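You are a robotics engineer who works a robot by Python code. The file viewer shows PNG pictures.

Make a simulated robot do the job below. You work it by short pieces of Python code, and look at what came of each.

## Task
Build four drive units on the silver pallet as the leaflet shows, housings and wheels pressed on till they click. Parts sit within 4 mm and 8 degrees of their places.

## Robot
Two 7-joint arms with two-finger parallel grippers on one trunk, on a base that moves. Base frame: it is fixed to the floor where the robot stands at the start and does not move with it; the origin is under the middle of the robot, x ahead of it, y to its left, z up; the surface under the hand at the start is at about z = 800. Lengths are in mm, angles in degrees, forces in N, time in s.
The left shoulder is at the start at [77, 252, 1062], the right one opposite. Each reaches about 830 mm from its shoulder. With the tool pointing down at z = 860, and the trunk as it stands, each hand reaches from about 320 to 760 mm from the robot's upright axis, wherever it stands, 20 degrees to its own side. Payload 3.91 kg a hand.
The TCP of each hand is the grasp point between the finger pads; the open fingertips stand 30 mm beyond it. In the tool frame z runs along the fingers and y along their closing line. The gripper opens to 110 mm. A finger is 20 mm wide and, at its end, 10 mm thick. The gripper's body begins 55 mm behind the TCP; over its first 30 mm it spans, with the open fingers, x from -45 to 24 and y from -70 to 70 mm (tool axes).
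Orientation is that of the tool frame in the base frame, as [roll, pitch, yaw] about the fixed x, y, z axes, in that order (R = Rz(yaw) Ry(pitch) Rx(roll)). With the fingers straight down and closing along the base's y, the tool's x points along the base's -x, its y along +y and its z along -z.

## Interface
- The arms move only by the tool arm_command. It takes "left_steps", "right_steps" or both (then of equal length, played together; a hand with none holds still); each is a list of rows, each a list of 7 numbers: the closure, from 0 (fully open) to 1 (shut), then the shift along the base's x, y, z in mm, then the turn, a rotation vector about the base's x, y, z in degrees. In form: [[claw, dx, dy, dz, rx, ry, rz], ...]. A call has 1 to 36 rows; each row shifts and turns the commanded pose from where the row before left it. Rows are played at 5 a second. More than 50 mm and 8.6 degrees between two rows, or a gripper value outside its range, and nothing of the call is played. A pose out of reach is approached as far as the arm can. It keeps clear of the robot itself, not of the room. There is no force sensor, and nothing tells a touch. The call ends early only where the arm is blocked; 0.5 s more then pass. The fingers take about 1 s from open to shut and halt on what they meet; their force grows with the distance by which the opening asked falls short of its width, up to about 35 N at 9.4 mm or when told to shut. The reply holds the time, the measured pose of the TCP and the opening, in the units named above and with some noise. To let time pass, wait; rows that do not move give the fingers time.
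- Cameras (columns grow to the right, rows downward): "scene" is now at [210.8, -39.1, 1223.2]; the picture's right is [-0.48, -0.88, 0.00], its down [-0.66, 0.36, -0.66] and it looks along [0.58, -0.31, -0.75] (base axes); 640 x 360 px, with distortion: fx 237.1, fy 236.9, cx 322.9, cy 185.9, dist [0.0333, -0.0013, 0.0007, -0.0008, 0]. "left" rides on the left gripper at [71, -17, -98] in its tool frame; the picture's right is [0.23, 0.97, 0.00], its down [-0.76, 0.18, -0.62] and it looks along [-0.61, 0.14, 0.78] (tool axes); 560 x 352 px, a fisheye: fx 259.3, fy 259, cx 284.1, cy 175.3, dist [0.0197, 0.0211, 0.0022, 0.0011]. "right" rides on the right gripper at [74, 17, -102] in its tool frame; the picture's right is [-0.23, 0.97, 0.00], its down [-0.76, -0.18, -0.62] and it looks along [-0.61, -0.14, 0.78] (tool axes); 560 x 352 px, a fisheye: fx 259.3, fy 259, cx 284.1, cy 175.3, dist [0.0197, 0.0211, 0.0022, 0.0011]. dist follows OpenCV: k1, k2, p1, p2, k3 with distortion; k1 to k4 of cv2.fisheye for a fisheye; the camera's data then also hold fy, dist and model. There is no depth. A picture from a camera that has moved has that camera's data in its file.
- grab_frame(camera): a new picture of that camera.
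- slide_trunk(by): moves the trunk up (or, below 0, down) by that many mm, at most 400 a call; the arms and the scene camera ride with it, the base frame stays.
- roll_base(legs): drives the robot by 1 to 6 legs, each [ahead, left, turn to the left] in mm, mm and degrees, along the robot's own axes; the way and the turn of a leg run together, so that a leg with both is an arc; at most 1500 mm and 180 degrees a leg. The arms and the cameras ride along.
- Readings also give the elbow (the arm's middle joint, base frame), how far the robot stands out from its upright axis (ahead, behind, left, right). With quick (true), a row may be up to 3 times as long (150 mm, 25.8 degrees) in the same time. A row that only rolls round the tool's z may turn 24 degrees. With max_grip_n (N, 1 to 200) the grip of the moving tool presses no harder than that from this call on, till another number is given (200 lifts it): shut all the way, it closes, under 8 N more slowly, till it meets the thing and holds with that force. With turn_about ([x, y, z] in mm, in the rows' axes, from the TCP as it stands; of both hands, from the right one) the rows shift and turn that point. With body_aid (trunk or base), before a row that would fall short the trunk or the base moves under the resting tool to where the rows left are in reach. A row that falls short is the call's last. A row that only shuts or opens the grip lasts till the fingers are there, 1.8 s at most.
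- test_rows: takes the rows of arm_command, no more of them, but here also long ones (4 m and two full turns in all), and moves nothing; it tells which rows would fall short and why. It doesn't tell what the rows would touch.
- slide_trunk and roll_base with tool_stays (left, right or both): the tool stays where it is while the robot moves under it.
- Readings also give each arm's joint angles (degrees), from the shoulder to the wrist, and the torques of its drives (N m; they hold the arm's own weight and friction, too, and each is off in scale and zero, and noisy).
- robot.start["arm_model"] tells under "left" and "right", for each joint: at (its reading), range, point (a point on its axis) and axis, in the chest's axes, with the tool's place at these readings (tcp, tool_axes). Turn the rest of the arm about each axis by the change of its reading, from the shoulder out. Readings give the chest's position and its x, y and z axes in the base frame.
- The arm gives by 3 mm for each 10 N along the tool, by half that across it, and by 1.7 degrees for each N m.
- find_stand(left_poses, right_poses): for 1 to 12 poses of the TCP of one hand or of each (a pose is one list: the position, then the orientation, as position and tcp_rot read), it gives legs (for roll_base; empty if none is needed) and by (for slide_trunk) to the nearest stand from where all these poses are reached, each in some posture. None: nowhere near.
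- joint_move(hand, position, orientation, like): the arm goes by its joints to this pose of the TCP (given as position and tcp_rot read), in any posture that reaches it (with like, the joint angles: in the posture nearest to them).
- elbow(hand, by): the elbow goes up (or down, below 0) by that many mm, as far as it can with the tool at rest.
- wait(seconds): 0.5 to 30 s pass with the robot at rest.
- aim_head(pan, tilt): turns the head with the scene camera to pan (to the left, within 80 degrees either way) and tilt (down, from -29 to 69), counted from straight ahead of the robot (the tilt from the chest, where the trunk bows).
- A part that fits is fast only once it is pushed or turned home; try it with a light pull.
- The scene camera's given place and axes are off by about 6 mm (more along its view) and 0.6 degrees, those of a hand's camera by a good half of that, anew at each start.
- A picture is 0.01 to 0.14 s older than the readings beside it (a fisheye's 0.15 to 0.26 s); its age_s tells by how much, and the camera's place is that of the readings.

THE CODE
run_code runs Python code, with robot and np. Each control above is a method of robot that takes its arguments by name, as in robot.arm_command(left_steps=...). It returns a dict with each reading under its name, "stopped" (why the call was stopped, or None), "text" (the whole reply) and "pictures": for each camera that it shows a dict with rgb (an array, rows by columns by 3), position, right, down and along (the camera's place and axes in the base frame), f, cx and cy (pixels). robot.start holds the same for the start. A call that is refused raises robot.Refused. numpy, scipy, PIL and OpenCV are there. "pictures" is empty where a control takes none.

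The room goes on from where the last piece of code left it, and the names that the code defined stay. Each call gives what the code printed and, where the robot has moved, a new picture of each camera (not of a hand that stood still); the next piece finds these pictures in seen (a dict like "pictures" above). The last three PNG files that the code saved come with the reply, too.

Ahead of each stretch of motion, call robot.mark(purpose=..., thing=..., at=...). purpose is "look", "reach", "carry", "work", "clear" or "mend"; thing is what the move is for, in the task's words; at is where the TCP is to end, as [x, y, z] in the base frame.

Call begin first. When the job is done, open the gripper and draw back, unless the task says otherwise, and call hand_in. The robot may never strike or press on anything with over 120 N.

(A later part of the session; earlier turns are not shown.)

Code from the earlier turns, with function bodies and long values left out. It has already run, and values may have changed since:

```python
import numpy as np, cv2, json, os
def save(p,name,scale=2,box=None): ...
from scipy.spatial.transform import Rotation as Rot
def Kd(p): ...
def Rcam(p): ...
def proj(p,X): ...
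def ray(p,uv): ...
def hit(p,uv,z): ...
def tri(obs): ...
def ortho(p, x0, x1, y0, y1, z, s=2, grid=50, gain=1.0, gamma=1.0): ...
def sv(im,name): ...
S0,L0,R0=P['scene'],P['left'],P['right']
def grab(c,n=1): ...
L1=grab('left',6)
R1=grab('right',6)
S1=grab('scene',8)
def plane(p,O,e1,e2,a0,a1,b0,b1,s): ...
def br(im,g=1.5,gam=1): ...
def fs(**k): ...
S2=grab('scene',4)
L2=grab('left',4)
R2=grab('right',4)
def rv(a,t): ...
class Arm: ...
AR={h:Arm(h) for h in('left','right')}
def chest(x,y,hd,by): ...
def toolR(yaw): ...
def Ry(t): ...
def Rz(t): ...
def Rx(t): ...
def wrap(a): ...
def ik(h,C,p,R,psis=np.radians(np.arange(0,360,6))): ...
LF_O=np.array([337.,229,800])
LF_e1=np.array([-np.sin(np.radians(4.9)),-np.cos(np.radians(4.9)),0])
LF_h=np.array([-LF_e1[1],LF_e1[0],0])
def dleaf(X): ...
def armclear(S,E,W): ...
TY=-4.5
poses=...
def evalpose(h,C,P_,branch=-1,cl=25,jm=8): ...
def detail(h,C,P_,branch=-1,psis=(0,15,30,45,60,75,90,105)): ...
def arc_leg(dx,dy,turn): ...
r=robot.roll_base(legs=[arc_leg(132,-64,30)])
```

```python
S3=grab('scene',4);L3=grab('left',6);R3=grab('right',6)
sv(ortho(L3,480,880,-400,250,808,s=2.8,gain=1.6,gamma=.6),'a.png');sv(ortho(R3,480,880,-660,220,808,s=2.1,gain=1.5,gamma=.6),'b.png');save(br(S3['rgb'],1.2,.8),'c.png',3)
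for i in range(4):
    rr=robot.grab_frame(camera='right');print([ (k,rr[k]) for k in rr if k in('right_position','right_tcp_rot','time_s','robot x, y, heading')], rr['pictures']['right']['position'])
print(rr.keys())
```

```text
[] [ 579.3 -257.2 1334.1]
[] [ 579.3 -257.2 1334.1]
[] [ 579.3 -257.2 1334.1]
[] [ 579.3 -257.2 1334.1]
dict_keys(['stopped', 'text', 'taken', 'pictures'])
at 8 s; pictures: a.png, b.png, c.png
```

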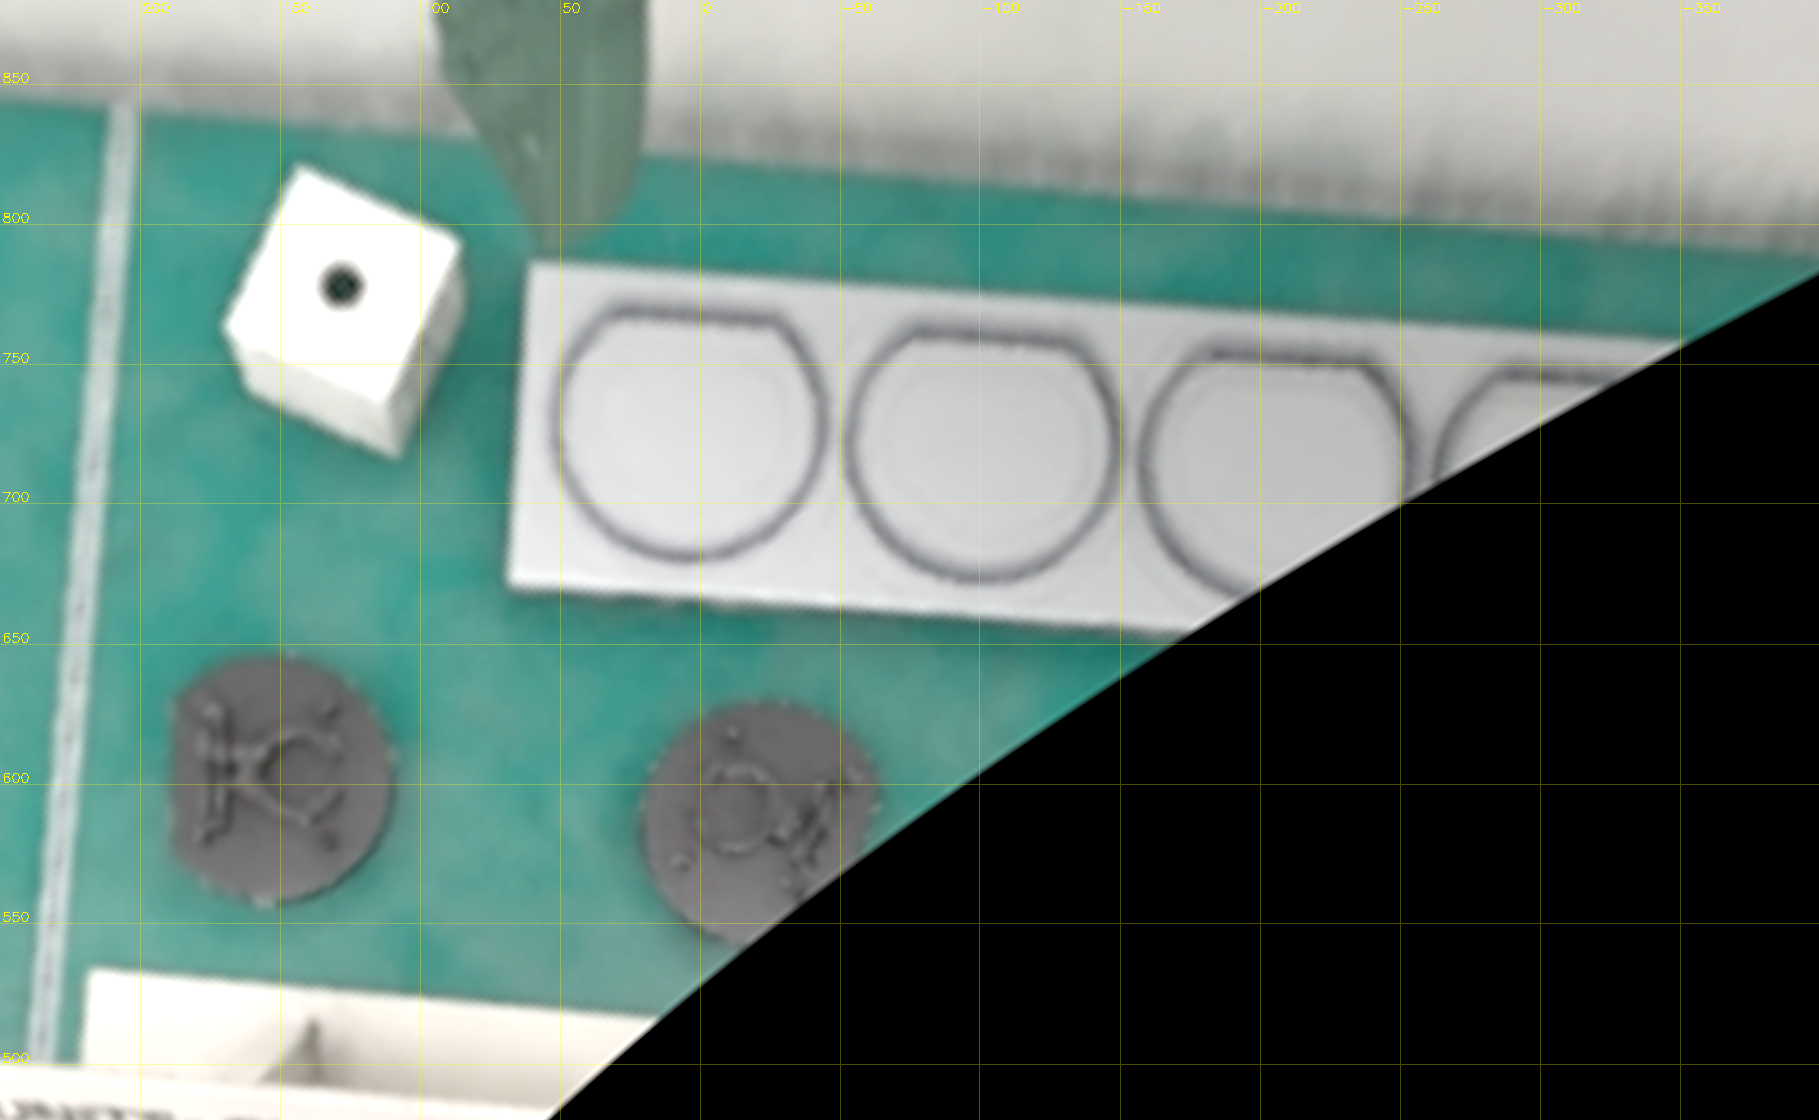

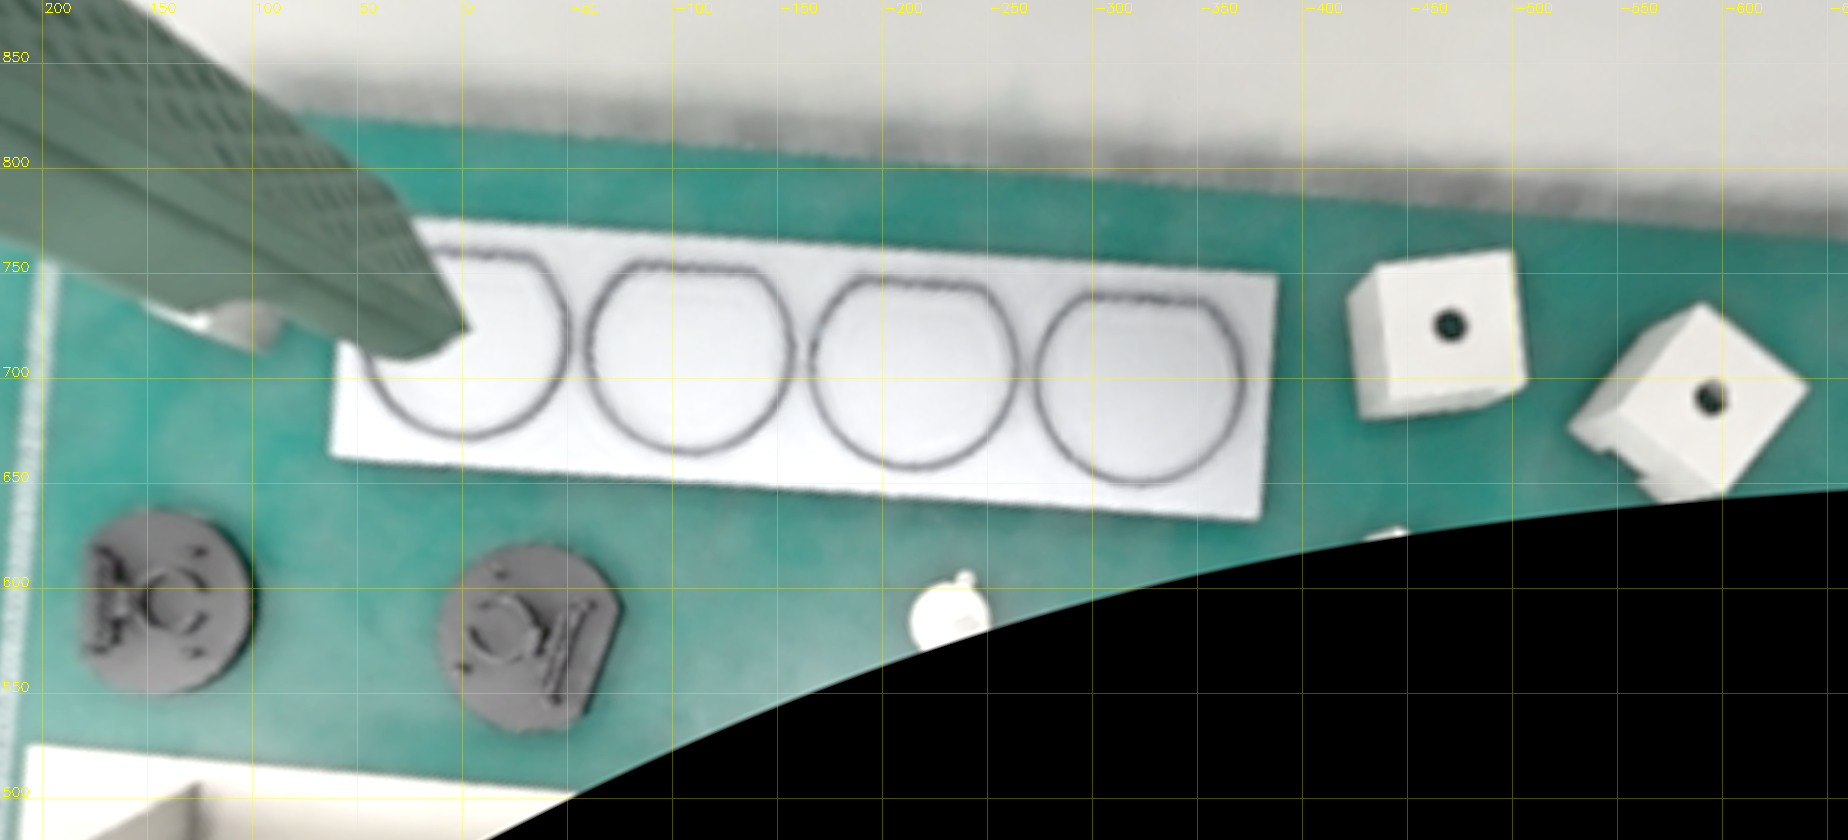

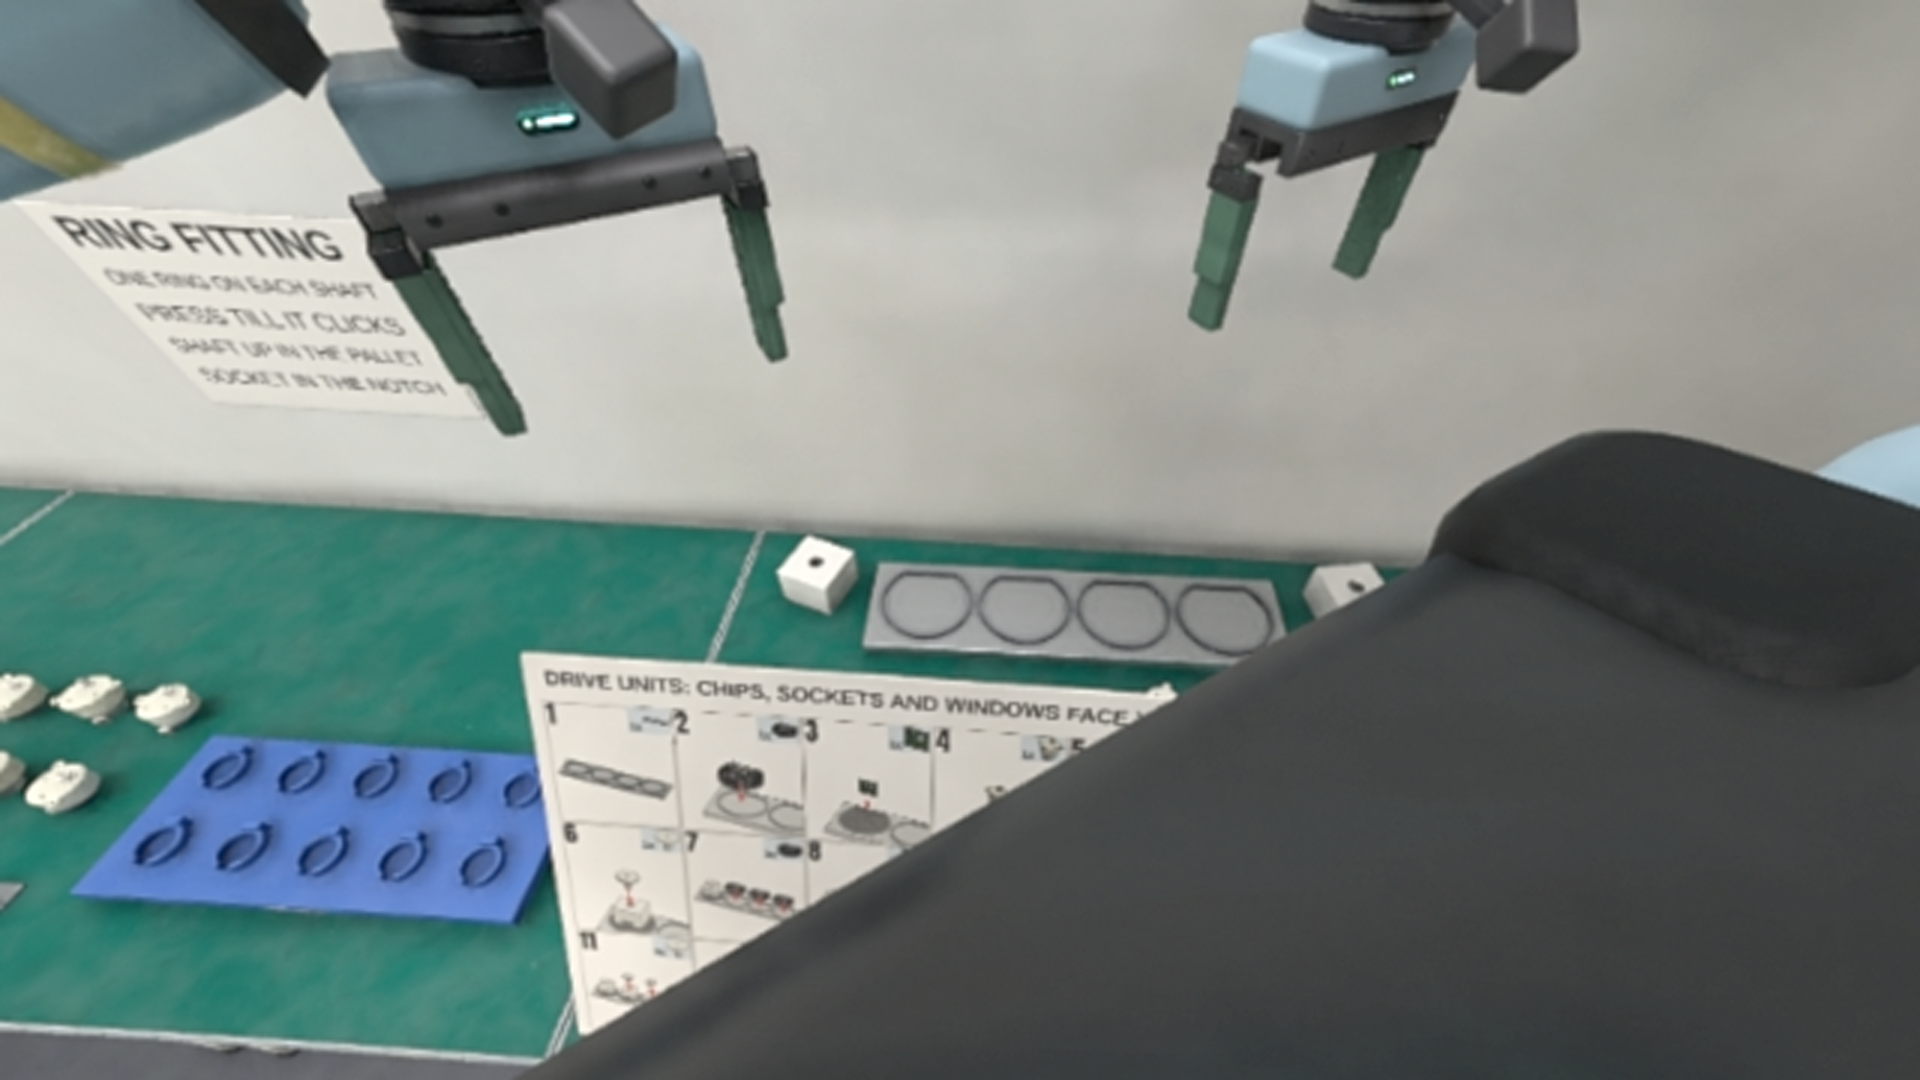

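```python
def poseof(r,h='right'): return np.array(r[h+'_position'],float),Rot.from_euler('xyz',r[h+'_tcp_rot'],degrees=True).as_matrix()
def chestof(r):
    R=np.array(r['chest axes']).T;u,_,vt=np.linalg.svd(R);return np.array(r['chest position'],float),u@vt
def boxe(x0,x1,y0,y1,z0,z1):
    c=np.array([[x,y,z] for x in(x0,x1) for y in(y0,y1) for z in(z0,z1)],float)
    return [c[[i,j]] for i in range(8) for j in range(i) if bin(i^j).count('1')==1]
def draw(im,p,polys,s,col=(255,0,0),box=(0,0),th=1):
    for pl in polys:
        pl=np.asarray(pl,float)
        if len(pl)==2: pl=pl[0]+np.linspace(0,1,10)[:,None]*(pl[1]-pl[0])
        uv=(proj(p,pl)-np.array(box[:2])+.5)*s-.5
        cv2.polylines(im,[(uv*16).round().astype(np.int32)],False,col,th,cv2.LINE_AA,4)
def up_(p,s,box=None,g=1,gam=1):
    im=p['rgb'] if box is None else p['rgb'][box[1]:box[3],box[0]:box[2]]
    return br(cv2.resize(np.ascontiguousarray(im),None,fx=s,fy=s,interpolation=cv2.INTER_CUBIC),g,gam)
def circ(c,r,n=48,a0=0,a1=360):
    t=np.radians(np.linspace(a0,a1,n));return np.array(c,float)+np.stack([r*np.cos(t),r*np.sin(t),0*t],1)
def handpolys(h):
    sg=1 if h=='right' else -1
    return boxe(-10,10,55,65,0,30)+boxe(-10,10,-65,-55,0,30)+boxe(-16,16,-62,62,-55,-38)+boxe(-24,24,-70,70,-90,-55)+boxe(55,105,sg*17-22,sg*17+22,-140,-90)+[circ((0,0,-100),35),circ((0,0,-150),40)]
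im=up_(S3,3,g=1.2,gam=.8)
for h in('left','right'):
    p,R=poseof(r,h);draw(im,S3,[p+q@R.T for q in handpolys(h)],3)
sv(im[:540],'a.png')
im=up_(R3,3,g=1.2,gam=.8);p,R=poseof(r);draw(im,R3,[p+q@R.T for q in handpolys('right')[:48]],3);sv(im,'b.png')
print((R3['position']-p)@R, R.T@Rcam(R3))
rA=r
```

```text
[  73.75954367   19.84905646 -101.99879742] [[-2.27678813e-01 -7.62009763e-01 -6.06220653e-01]
 [ 9.73736286e-01 -1.78212231e-01 -1.41697023e-01]
 [-6.14200558e-05 -6.22560457e-01  7.82571705e-01]]
at 8 s; pictures: a.png, b.png
```

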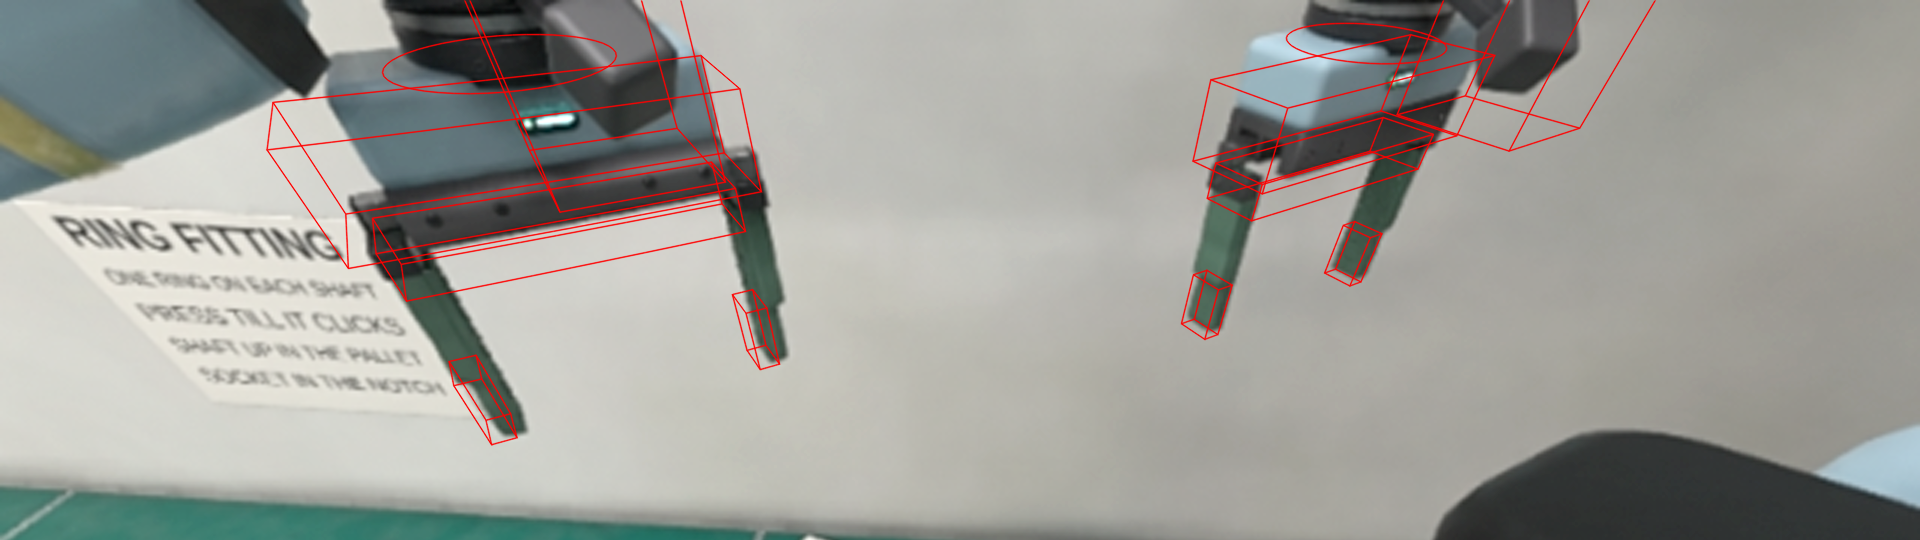

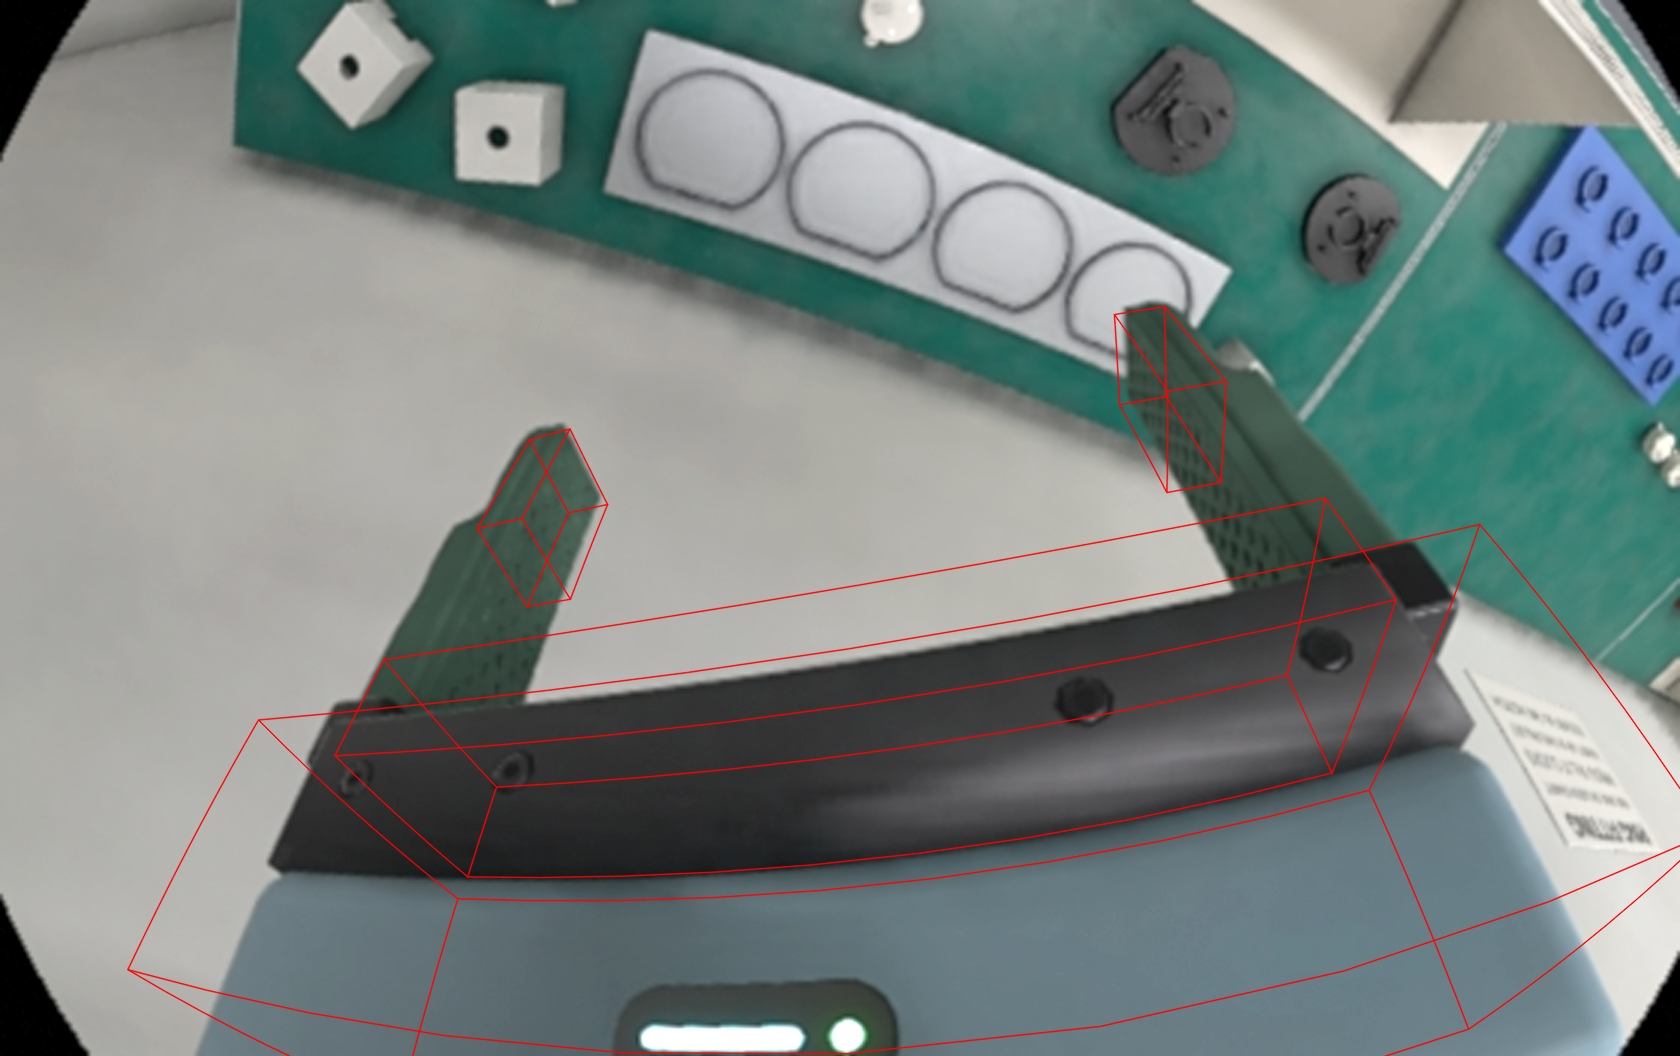

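```python
for nm,pp,rr in(('R0',R0,robot.start),('R3',R3,rA)):
    p,R=poseof(rr);print(nm,((pp['position']-p)@R).round(1),Rot.from_matrix(R.T@Rcam(pp)).as_rotvec(degrees=True).round(2))
for nm,pp,rr in(('L0',L0,robot.start),('L3',L3,rA)):
    p,R=poseof(rr,'left');print(nm,((pp['position']-p)@R).round(1),Rot.from_matrix(R.T@Rcam(pp)).as_rotvec(degrees=True).round(2))
def chest(x,y,hd,by):
    cx=np.interp(by,[0,120,150,175,189],[62,33.7,17,-2.5,-15]);cz=np.interp(by,[0,120,175,189],[1072,1194.2,1251.2,1265]);bow=np.radians(np.interp(by,[0,120,150,175,189],[32.26,21.38,16.3,10.6,6]))
    Rz_=Rz(np.radians(hd));return np.array([x,y,0])+Rz_@np.array([cx,0,cz]),Rz_@Ry(bow)
WN=np.array([np.cos(np.radians(4.8)),-np.sin(np.radians(4.8)),0]);W0=np.array([843+10,200,0.])
def dwall(X): return -(np.atleast_2d(X)-W0)@WN
def handpts(h='right',w=110):
    sg=1 if h=='right' else -1;P_=[]
    for x in(-24,0,24):
        for y in(-66,-30,30,66):
            for z in(-55,-80,-108):P_.append([x,y,z,0])
    for y in(-30,0,30):
        for z in(-65,-105):P_.append([-45,y,z,0])
    for x in(-10,10):
        for y in(-w/2-14,w/2+14):
            for z in(30,0,-25,-50):P_.append([x,y,z,0])
    P_+=[[83,19*sg,-113,25],[60,15*sg,-135,20],[0,0,-120,40],[0,0,-155,45],[0,0,-190,50],[0,0,-215,40]]
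    return np.array(P_,float)
def ribs(X):
    # two triangular ribs and the foot behind the leaflet
    X=np.atleast_2d(X)-LF_O;a=X@LF_e1;hh=X@LF_h;z=X[:,2];out=np.full(len(X),1e3)
    for a0 in(85,340):
        u=np.clip(hh,0,186);top=np.minimum(u*1.732,(186-u)*3+0);v=np.clip(z,0,top)
        out=np.minimum(out,np.sqrt((a-a0)**2+(hh-u)**2+(z-v)**2))
    return out
def handclear(p,R,h='right',w=110):
    H=handpts(h,w);X=p+H[:,:3]@R.T
    return (np.minimum(dleaf(X),ribs(X))-H[:,3]).min(),(dwall(X)-H[:,3]).min()
CA=chestof(rA);q0=np.radians(rA['right_joint angles'])
def simj(C,q0,q1,h='right'):
    for t in np.linspace(0,1,11):
        p,R,pts,_=AR[h].fk(q0+(q1-q0)*t);p=C[0]+C[1]@p;R=C[1]@R;pts=C[0]+pts@C[1].T
        print(p.round(),'tilt',round(np.degrees(np.arccos(-R[2,2]))),'hand',np.round(handclear(p,R,h)),'arm',round(armclear(pts[1],pts[3],pts[5])),'elb',pts[3].round())
for tgt in[(600,-40,1150,60),(610,60,1130,80)]:
    so=[s for s in ik('right',CA,tgt[:3],toolR(tgt[3]),np.radians([85])) if s[1][5]<0 and s[1][1]<np.pi/2]
    print(tgt,[np.degrees(s[1]).round() for s in so]);simj(CA,q0,so[0][1])
print(detail('right',CA,(598,146,832,88),psis=(45,60,75,90,105)),handclear(np.array([598,146,832]),toolR(88)),handclear(np.array([598,146,980]),toolR(88)))
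print(detail('right',CA,(725,0,840,TY),psis=(45,60,75,90,105)))
print(detail('right',CA,(750,0,850,TY),psis=(45,60,75,90,105)))
print(robot.test_rows(left_steps=[[0,30,150,-40,0,0,-30],[0,0,150,-80,0,0,-30]])['text'])
```

```text
R0 [  76.    18.7 -102.5] [-27.45 -34.59  98.93]
R3 [  73.8   19.8 -102. ] [-27.37 -34.5   98.79]
L0 [ 72.  -17.2 -99.1] [-32.39 -25.78  73.86]
L3 [ 71.7 -14.8 -98.8] [-32.43 -25.79  73.71]
(600, -40, 1150, 60) [array([118.,  47., -96., 111., 104., -93.,  34.])]
[ 654. -236. 1232.] tilt 0 hand [209. 105.] arm 206 elb [ 463. -479. 1428.]
[ 658. -281. 1220.] tilt 5 hand [215.  99.] arm 206 elb [ 445. -519. 1394.]
[ 657. -303. 1195.] tilt 11 hand [209.  93.] arm 206 elb [ 436. -545. 1351.]
[ 655. -301. 1166.] tilt 17 hand [196.  86.] arm 206 elb [ 440. -556. 1306.]
[ 652. -277. 1140.] tilt 22 hand [180.  79.] arm 204 elb [ 456. -552. 1264.]
[ 648. -237. 1122.] tilt 26 hand [163.  75.] arm 197 elb [ 481. -534. 1233.]
[ 641. -188. 1114.] tilt 27 hand [144.  78.] arm 186 elb [ 511. -505. 1217.]
[ 630. -139. 1116.] tilt 25 hand [124.  90.] arm 175 elb [ 542. -468. 1218.]
[ 617.  -95. 1124.] tilt 19 hand [104. 113.] arm 169 elb [ 568. -427. 1236.]
[ 605.  -61. 1135.] tilt 11 hand [ 91. 140.] arm 170 elb [ 585. -386. 1271.]
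[ 600.  -40. 1150.] tilt 0 hand [ 87. 162.] arm 179 elb [ 589. -348. 1319.]
(610, 60, 1130, 80) [array([112.,  30., -93.,  94., 100., -92.,  14.])]
[ 654. -236. 1232.] tilt 0 hand [209. 105.] arm 206 elb [ 463. -479. 1428.]
[ 666. -284. 1216.] tilt 7 hand [219.  90.] arm 206 elb [ 448. -522. 1385.]
[ 672. -306. 1184.] tilt 14 hand [216.  75.] arm 206 elb [ 444. -547. 1333.]
[ 676. -300. 1146.] tilt 21 hand [205.  60.] arm 205 elb [ 453. -553. 1279.]
[ 678. -266. 1113.] tilt 27 hand [192.  46.] arm 198 elb [ 474. -539. 1232.]
[ 677. -212. 1090.] tilt 31 hand [176.  38.] arm 184 elb [ 504. -509. 1198.]
[ 669. -147. 1081.] tilt 32 hand [154.  39.] arm 165 elb [ 538. -465. 1181.]
[ 656.  -80. 1084.] tilt 30 hand [127.  55.] arm 147 elb [ 569. -412. 1186.]
[ 637.  -21. 1096.] tilt 23 hand [100.  86.] arm 137 elb [ 593. -356. 1210.]
[ 620.   27. 1111.] tilt 13 hand [ 80. 128.] arm 143 elb [ 605. -299. 1252.]
[ 610.   60. 1130.] tilt 0 hand [ 74. 161.] arm 159 elb [ 600. -248. 1305.]
45:c56,m7(j3)q7=-4 60:c59,m20(j3)q7=0 75:c59,m30(j2)q7=0 90:c38,m32(j2)q7=0 105:c10,m32(j2)q7=-3 (np.float64(17.020185658805865), np.float64(180.18095439416348)) (np.float64(48.11737742067735), np.float64(180.18095439416348))
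45:c114,m7(j3)q7=68 60:c100,m22(j3)q7=71 75:c83,m39(j3)q7=72 90:c63,m43(j6)q7=71 105:c39,m35(j6)q7=68
45:c111,m8(j3)q7=61 60:c98,m23(j3)q7=65 75:c82,m40(j3)q7=66 90:c63,m42(j6)q7=66 105:c41,m35(j6)q7=63
left hand would fall short: row 2 (row 2: joint 7 at its end (1 is at the shoulder); short by 106.0 mm and 19.0 degrees; another posture of the arm reaches the last pose; with body_aid the robot looks for a place from which the rows are in reach)
at 8 s; pictures: scene
```

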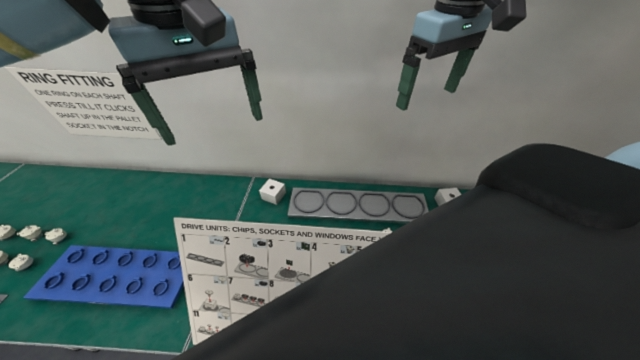

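```python
from scipy.spatial.transform import Slerp
from scipy.ndimage import gaussian_filter1d
ST={'r':rA,'cmd':{h:poseof(rA,h) for h in('left','right')},'grip':{'left':0.,'right':0.}}
LOG=[]
def yawof(R): return float(np.degrees(np.arctan2(-R[1,0],-R[0,0])))
def cl(w): return float(np.clip(1-w/110.,0,1))
def mkpath(h,wps,v=38,w=7.5,blend=1.0,ease=True):
    p0,R0_=ST['cmd'][h];ps=[np.array(p0,float)];Rs=[R0_]
    for p,R in wps:
        ps.append(np.array(p,float));Rs.append(Rs[-1] if R is None else (toolR(R) if np.isscalar(R) else R))
    seg=[max(np.linalg.norm(ps[i+1]-ps[i])/v,np.degrees(Rot.from_matrix(Rs[i+1]@Rs[i].T).magnitude())/w,1e-3) for i in range(len(wps))]
    s=np.r_[0,np.cumsum(seg)];sl=Slerp(s,Rot.from_matrix(np.array(Rs)))
    N=max(1,int(np.ceil(s[-1])));k=20
    u=np.linspace(0,s[-1],N*k+1);X=np.stack([np.interp(u,s,np.array(ps)[:,j]) for j in range(3)],1)
    Q=sl(np.clip(u,0,s[-1])).as_quat()
    for i in range(1,len(Q)):
        if Q[i]@Q[i-1]<0:Q[i]*=-1
    if ease and N>1:
        pad=k;X=np.r_[np.repeat(X[:1],pad,0),X,np.repeat(X[-1:],pad,0)];Q=np.r_[np.repeat(Q[:1],pad,0),Q,np.repeat(Q[-1:],pad,0)]
        X=gaussian_filter1d(X,k*.6*blend,axis=0,mode='nearest');Q=gaussian_filter1d(Q,k*.6*blend,axis=0,mode='nearest')
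    X=X[::k].copy();Rr=list(Rot.from_quat(Q[::k]).as_matrix());X[0]=ps[0];X[-1]=ps[-1];Rr[0]=Rs[0];Rr[-1]=Rs[-1]
    return X,Rr
def mkrows(h,X,Rr,grip=None,gspan=(0,.7)):
    g0=ST['grip'][h];n=len(X)-1;rows=[]
    for i in range(n):
        g=g0 if grip is None else g0+(grip-g0)*float(np.clip(((i+1)/n-gspan[0])/(gspan[1]-gspan[0]),0,1))
        rows.append([float(g)]+[float(a) for a in X[i+1]-X[i]]+[float(a) for a in Rot.from_matrix(Rr[i+1]@Rr[i].T).as_rotvec(degrees=True)])
    return rows
def report(r,h='right'):
    p,R=poseof(r,h);pc,Rc=ST['cmd'][h];q=np.radians(r[h+'_joint angles']);C=chestof(r);_,_,pts,_=AR[h].fk(q);pts=C[0]+pts@C[1].T
    print('%s t=%.1f pos %s yaw %.1f | dev %s rot %s | w %.1f | q %s | armclr %.0f hand %s | chest z %.0f | stopped %s'%(h,r['time_s'],p.round(1),yawof(R),(p-pc).round(1),Rot.from_matrix(R@Rc.T).as_rotvec(degrees=True).round(1),r[h+'_grip_width'],np.round(r[h+'_joint angles']).astype(int),armclear(pts[1],pts[3],pts[5]),np.round(handclear(p,R,h,r[h+'_grip_width'])),C[0][2],r['stopped']))
def play(h,rows,X=None,Rr=None,quiet=False,**kw):
    for i in range(0,len(rows),36):
        ch=rows[i:i+36];r=robot.arm_command(**{h+'_steps':ch},**kw)
        p,R=ST['cmd'][h];p=p.copy()
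        for a in ch: p=p+a[1:4];R=Rot.from_rotvec(a[4:],degrees=True).as_matrix()@R
        ST['cmd'][h]=(p,R);ST['grip'][h]=ch[-1][0];ST['r']=r;LOG.append((h,p,R,r))
        if not quiet or r['stopped']: report(r,h)
        if r['stopped']:
            print(r['text']);ST['cmd'][h]=poseof(r,h);raise RuntimeError('stopped')
    return r
def go(h,wps,grip=None,v=38,w=7.5,gspan=(0,.7),dry=False,minclr=8,blend=1.0,ease=True,test=True,**kw):
    X,Rr=mkpath(h,wps,v,w,blend,ease);rows=mkrows(h,X,Rr,grip,gspan)
    c=np.array([handclear(x,R,h,110*(1-a[0])) for x,R,a in zip(X[1:],Rr[1:],rows)]).min(0)
    t=robot.test_rows(**{h+'_steps':rows[:36]})['text'] if test else ''
    bad='fall short' in t and 'would fall short' in t
    if dry or bad or c.min()<minclr: print('rows',len(rows),'clear leaflet/wall',c.round(),t)
    if dry: return rows
    if bad or c.min()<minclr: raise RuntimeError('not played')
    return play(h,rows,**kw)
go('left',[((550,300,1215),20),((550,450,1130),12)],dry=True)
```

```text
rows 12 clear leaflet/wall [135. 257.] every row is in reach
at 8 s; pictures: scene
```

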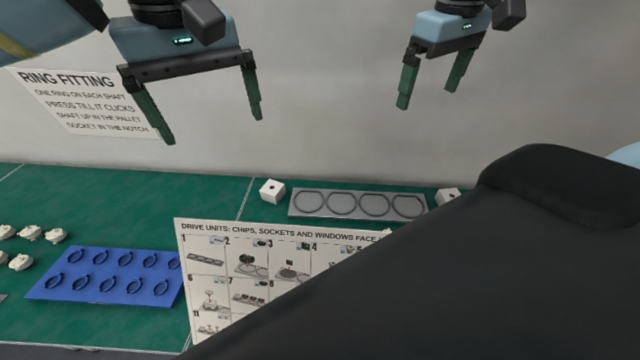

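```python
robot.mark(purpose="clear",thing="left hand out of the right arm's way",at=[550,450,1130])
r=go('left',[((550,300,1215),20),((550,450,1130),12)])
L4=grab('left',6);rL4=r
def eul(R): return [float(a) for a in Rot.from_matrix(R).as_euler('xyz',degrees=True)]
robot.mark(purpose="reach",thing="first base plate",at=[598,146,835])
r=robot.joint_move(hand='right',position=[600,-40,1150],orientation=eul(toolR(60)),like=[118,47,-96,111,104,-93,34])
ST['cmd']['right']=(np.array([600,-40,1150.]),toolR(60));ST['r']=r;report(r)
R4=grab('right',4);rR4=r
save(br(L4['rgb'],1.2,1),'a.png',8,(10,50,190,180));save(br(R4['rgb'],1.4,.7),'b.png',3)
for pp,rr,h in((L4,rL4,'left'),(R4,rR4,'right')):
    p,R=poseof(rr,h);print(((pp['position']-p)@R).round(1),Rot.from_matrix(R.T@Rcam(pp)).as_rotvec(degrees=True).round(2))
```

```text
left t=11.4 pos [ 548.4  448.8 1130.6] yaw 12.3 | dev [-1.6 -1.2  0.6] rot [-0.2  0.3  0.3] | w 109.9 | q [ 107   22  -89   48  -87   97 -171] | armclr 281 hand [180. 272.] | chest z 1251 | stopped None
right t=16.3 pos [ 600.4  -40.8 1150.6] yaw 59.9 | dev [ 0.4 -0.8  0.6] rot [ 0.1 -0.1 -0.1] | w 110.3 | q [115  47 -92 111 102 -95  34] | armclr 176 hand [ 88. 162.] | chest z 1251 | stopped None
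[ 70.1 -16.  -98.3] [-32.54 -25.88  73.66]
[  73.2   19.5 -100.5] [-27.36 -34.64  98.91]
at 16 s; pictures: scene, right, left, a.png, b.png
```

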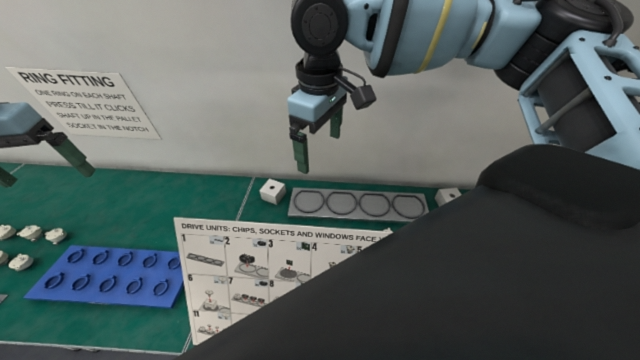

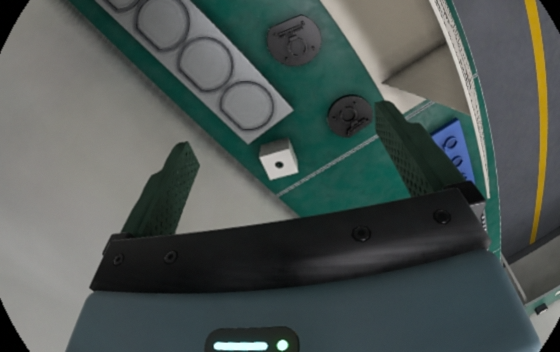

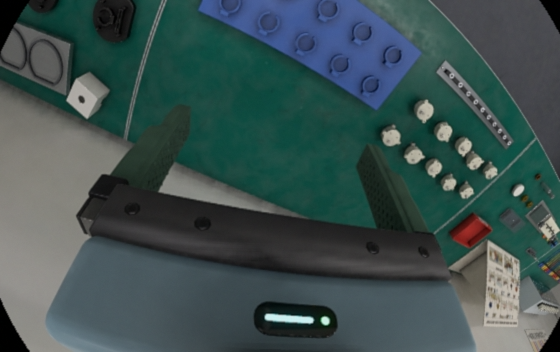

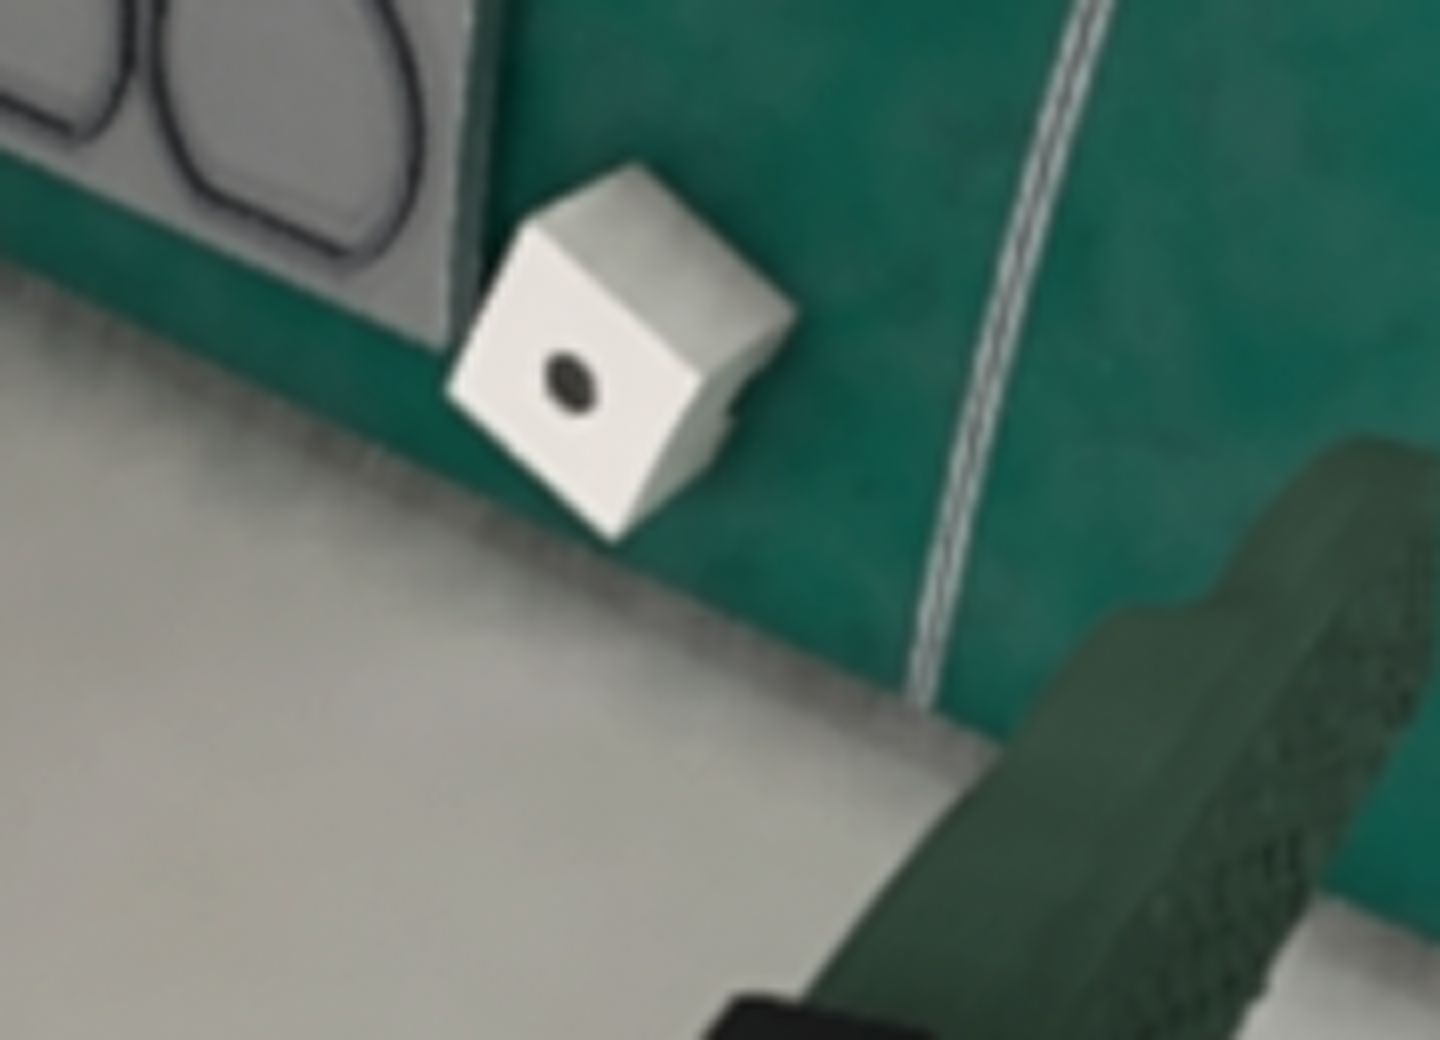

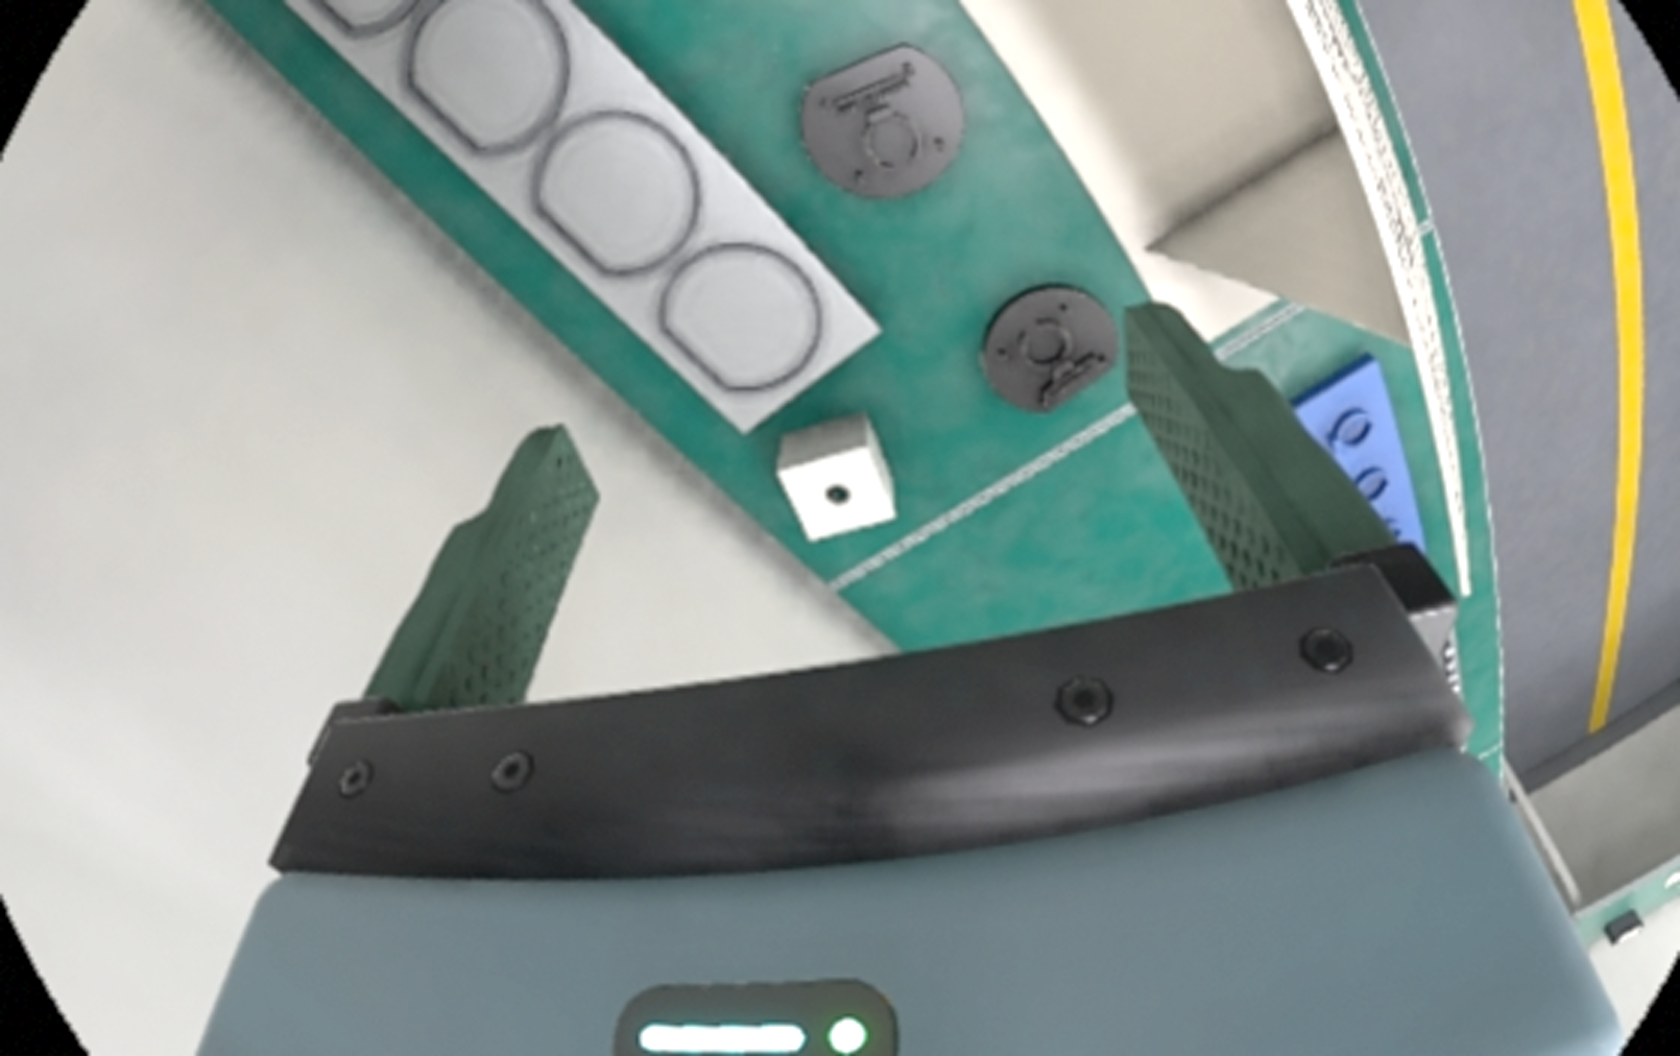

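```python
S4=grab('scene',3)
def armpts(r,h='right'):
    C=chestof(r);_,_,pts,_=AR[h].fk(np.radians(r[h+'_joint angles']));return C[0]+pts@C[1].T
def sph(p,c,rad):
    d=c-p['position'];d/=np.linalg.norm(d);u=np.cross(d,[0,0,1]);u/=np.linalg.norm(u);v=np.cross(d,u);t=np.linspace(0,2*np.pi,30)[:,None]
    return c+rad*(u*np.cos(t)+v*np.sin(t))
pts=armpts(rR4);im=up_(S4,3)
draw(im,S4,[sph(S4,pts[3]+(pts[5]-pts[3])*t,50) for t in np.linspace(0,1,5)]+[sph(S4,pts[1]+(pts[3]-pts[1])*t,60) for t in (.5,.75,1)],3);sv(im[:600,700:],'a.png')
VIEWS=[]
def snap(tag,n=5,h='right'):
    p=grab(h,n);p['r']=ST['r'];p['cmd']=ST['cmd'][h];p['tag']=tag;p['grip']=ST['r'][h+'_grip_width'];VIEWS.append(p)
    a,R=poseof(ST['r'],h);ac,Rc=ST['cmd'][h]
    print(tag,len(VIEWS)-1,'cam-read',((p['position']-a)@R).round(1),'cam-cmd',((p['position']-ac)@Rc).round(1),Rot.from_matrix(R.T@Rcam(p)).as_rotvec(degrees=True).round(2),Rot.from_matrix(Rc.T@Rcam(p)).as_rotvec(degrees=True).round(2))
    return p
for pp,rr,t in((R1,robot.start,'start'),(R3,rA,'A'),(R4,rR4,'jm')): pp['r']=rr;pp['tag']=t;VIEWS.append(pp)
r=go('right',[((608,70,985),80)])
V=snap('b4 way');save(br(V['rgb'],1.4,.65),'b.png',3)
```

```text
right t=18.2 pos [608.2  69.8 985. ] yaw 80.2 | dev [ 0.2 -0.2  0. ] rot [-0.2  0.1  0.2] | w 110.3 | q [ 98  28 -99  92  88 -80  14] | armclr 121 hand [ 64. 163.] | chest z 1251 | stopped None
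b4 way 3 cam-read [  72.3   18.1 -102.4] cam-cmd [  72.1   17.4 -102.7] [-27.34 -34.33  98.86] [-27.28 -34.04  98.74]
at 18 s; pictures: scene, right, a.png, b.png
```

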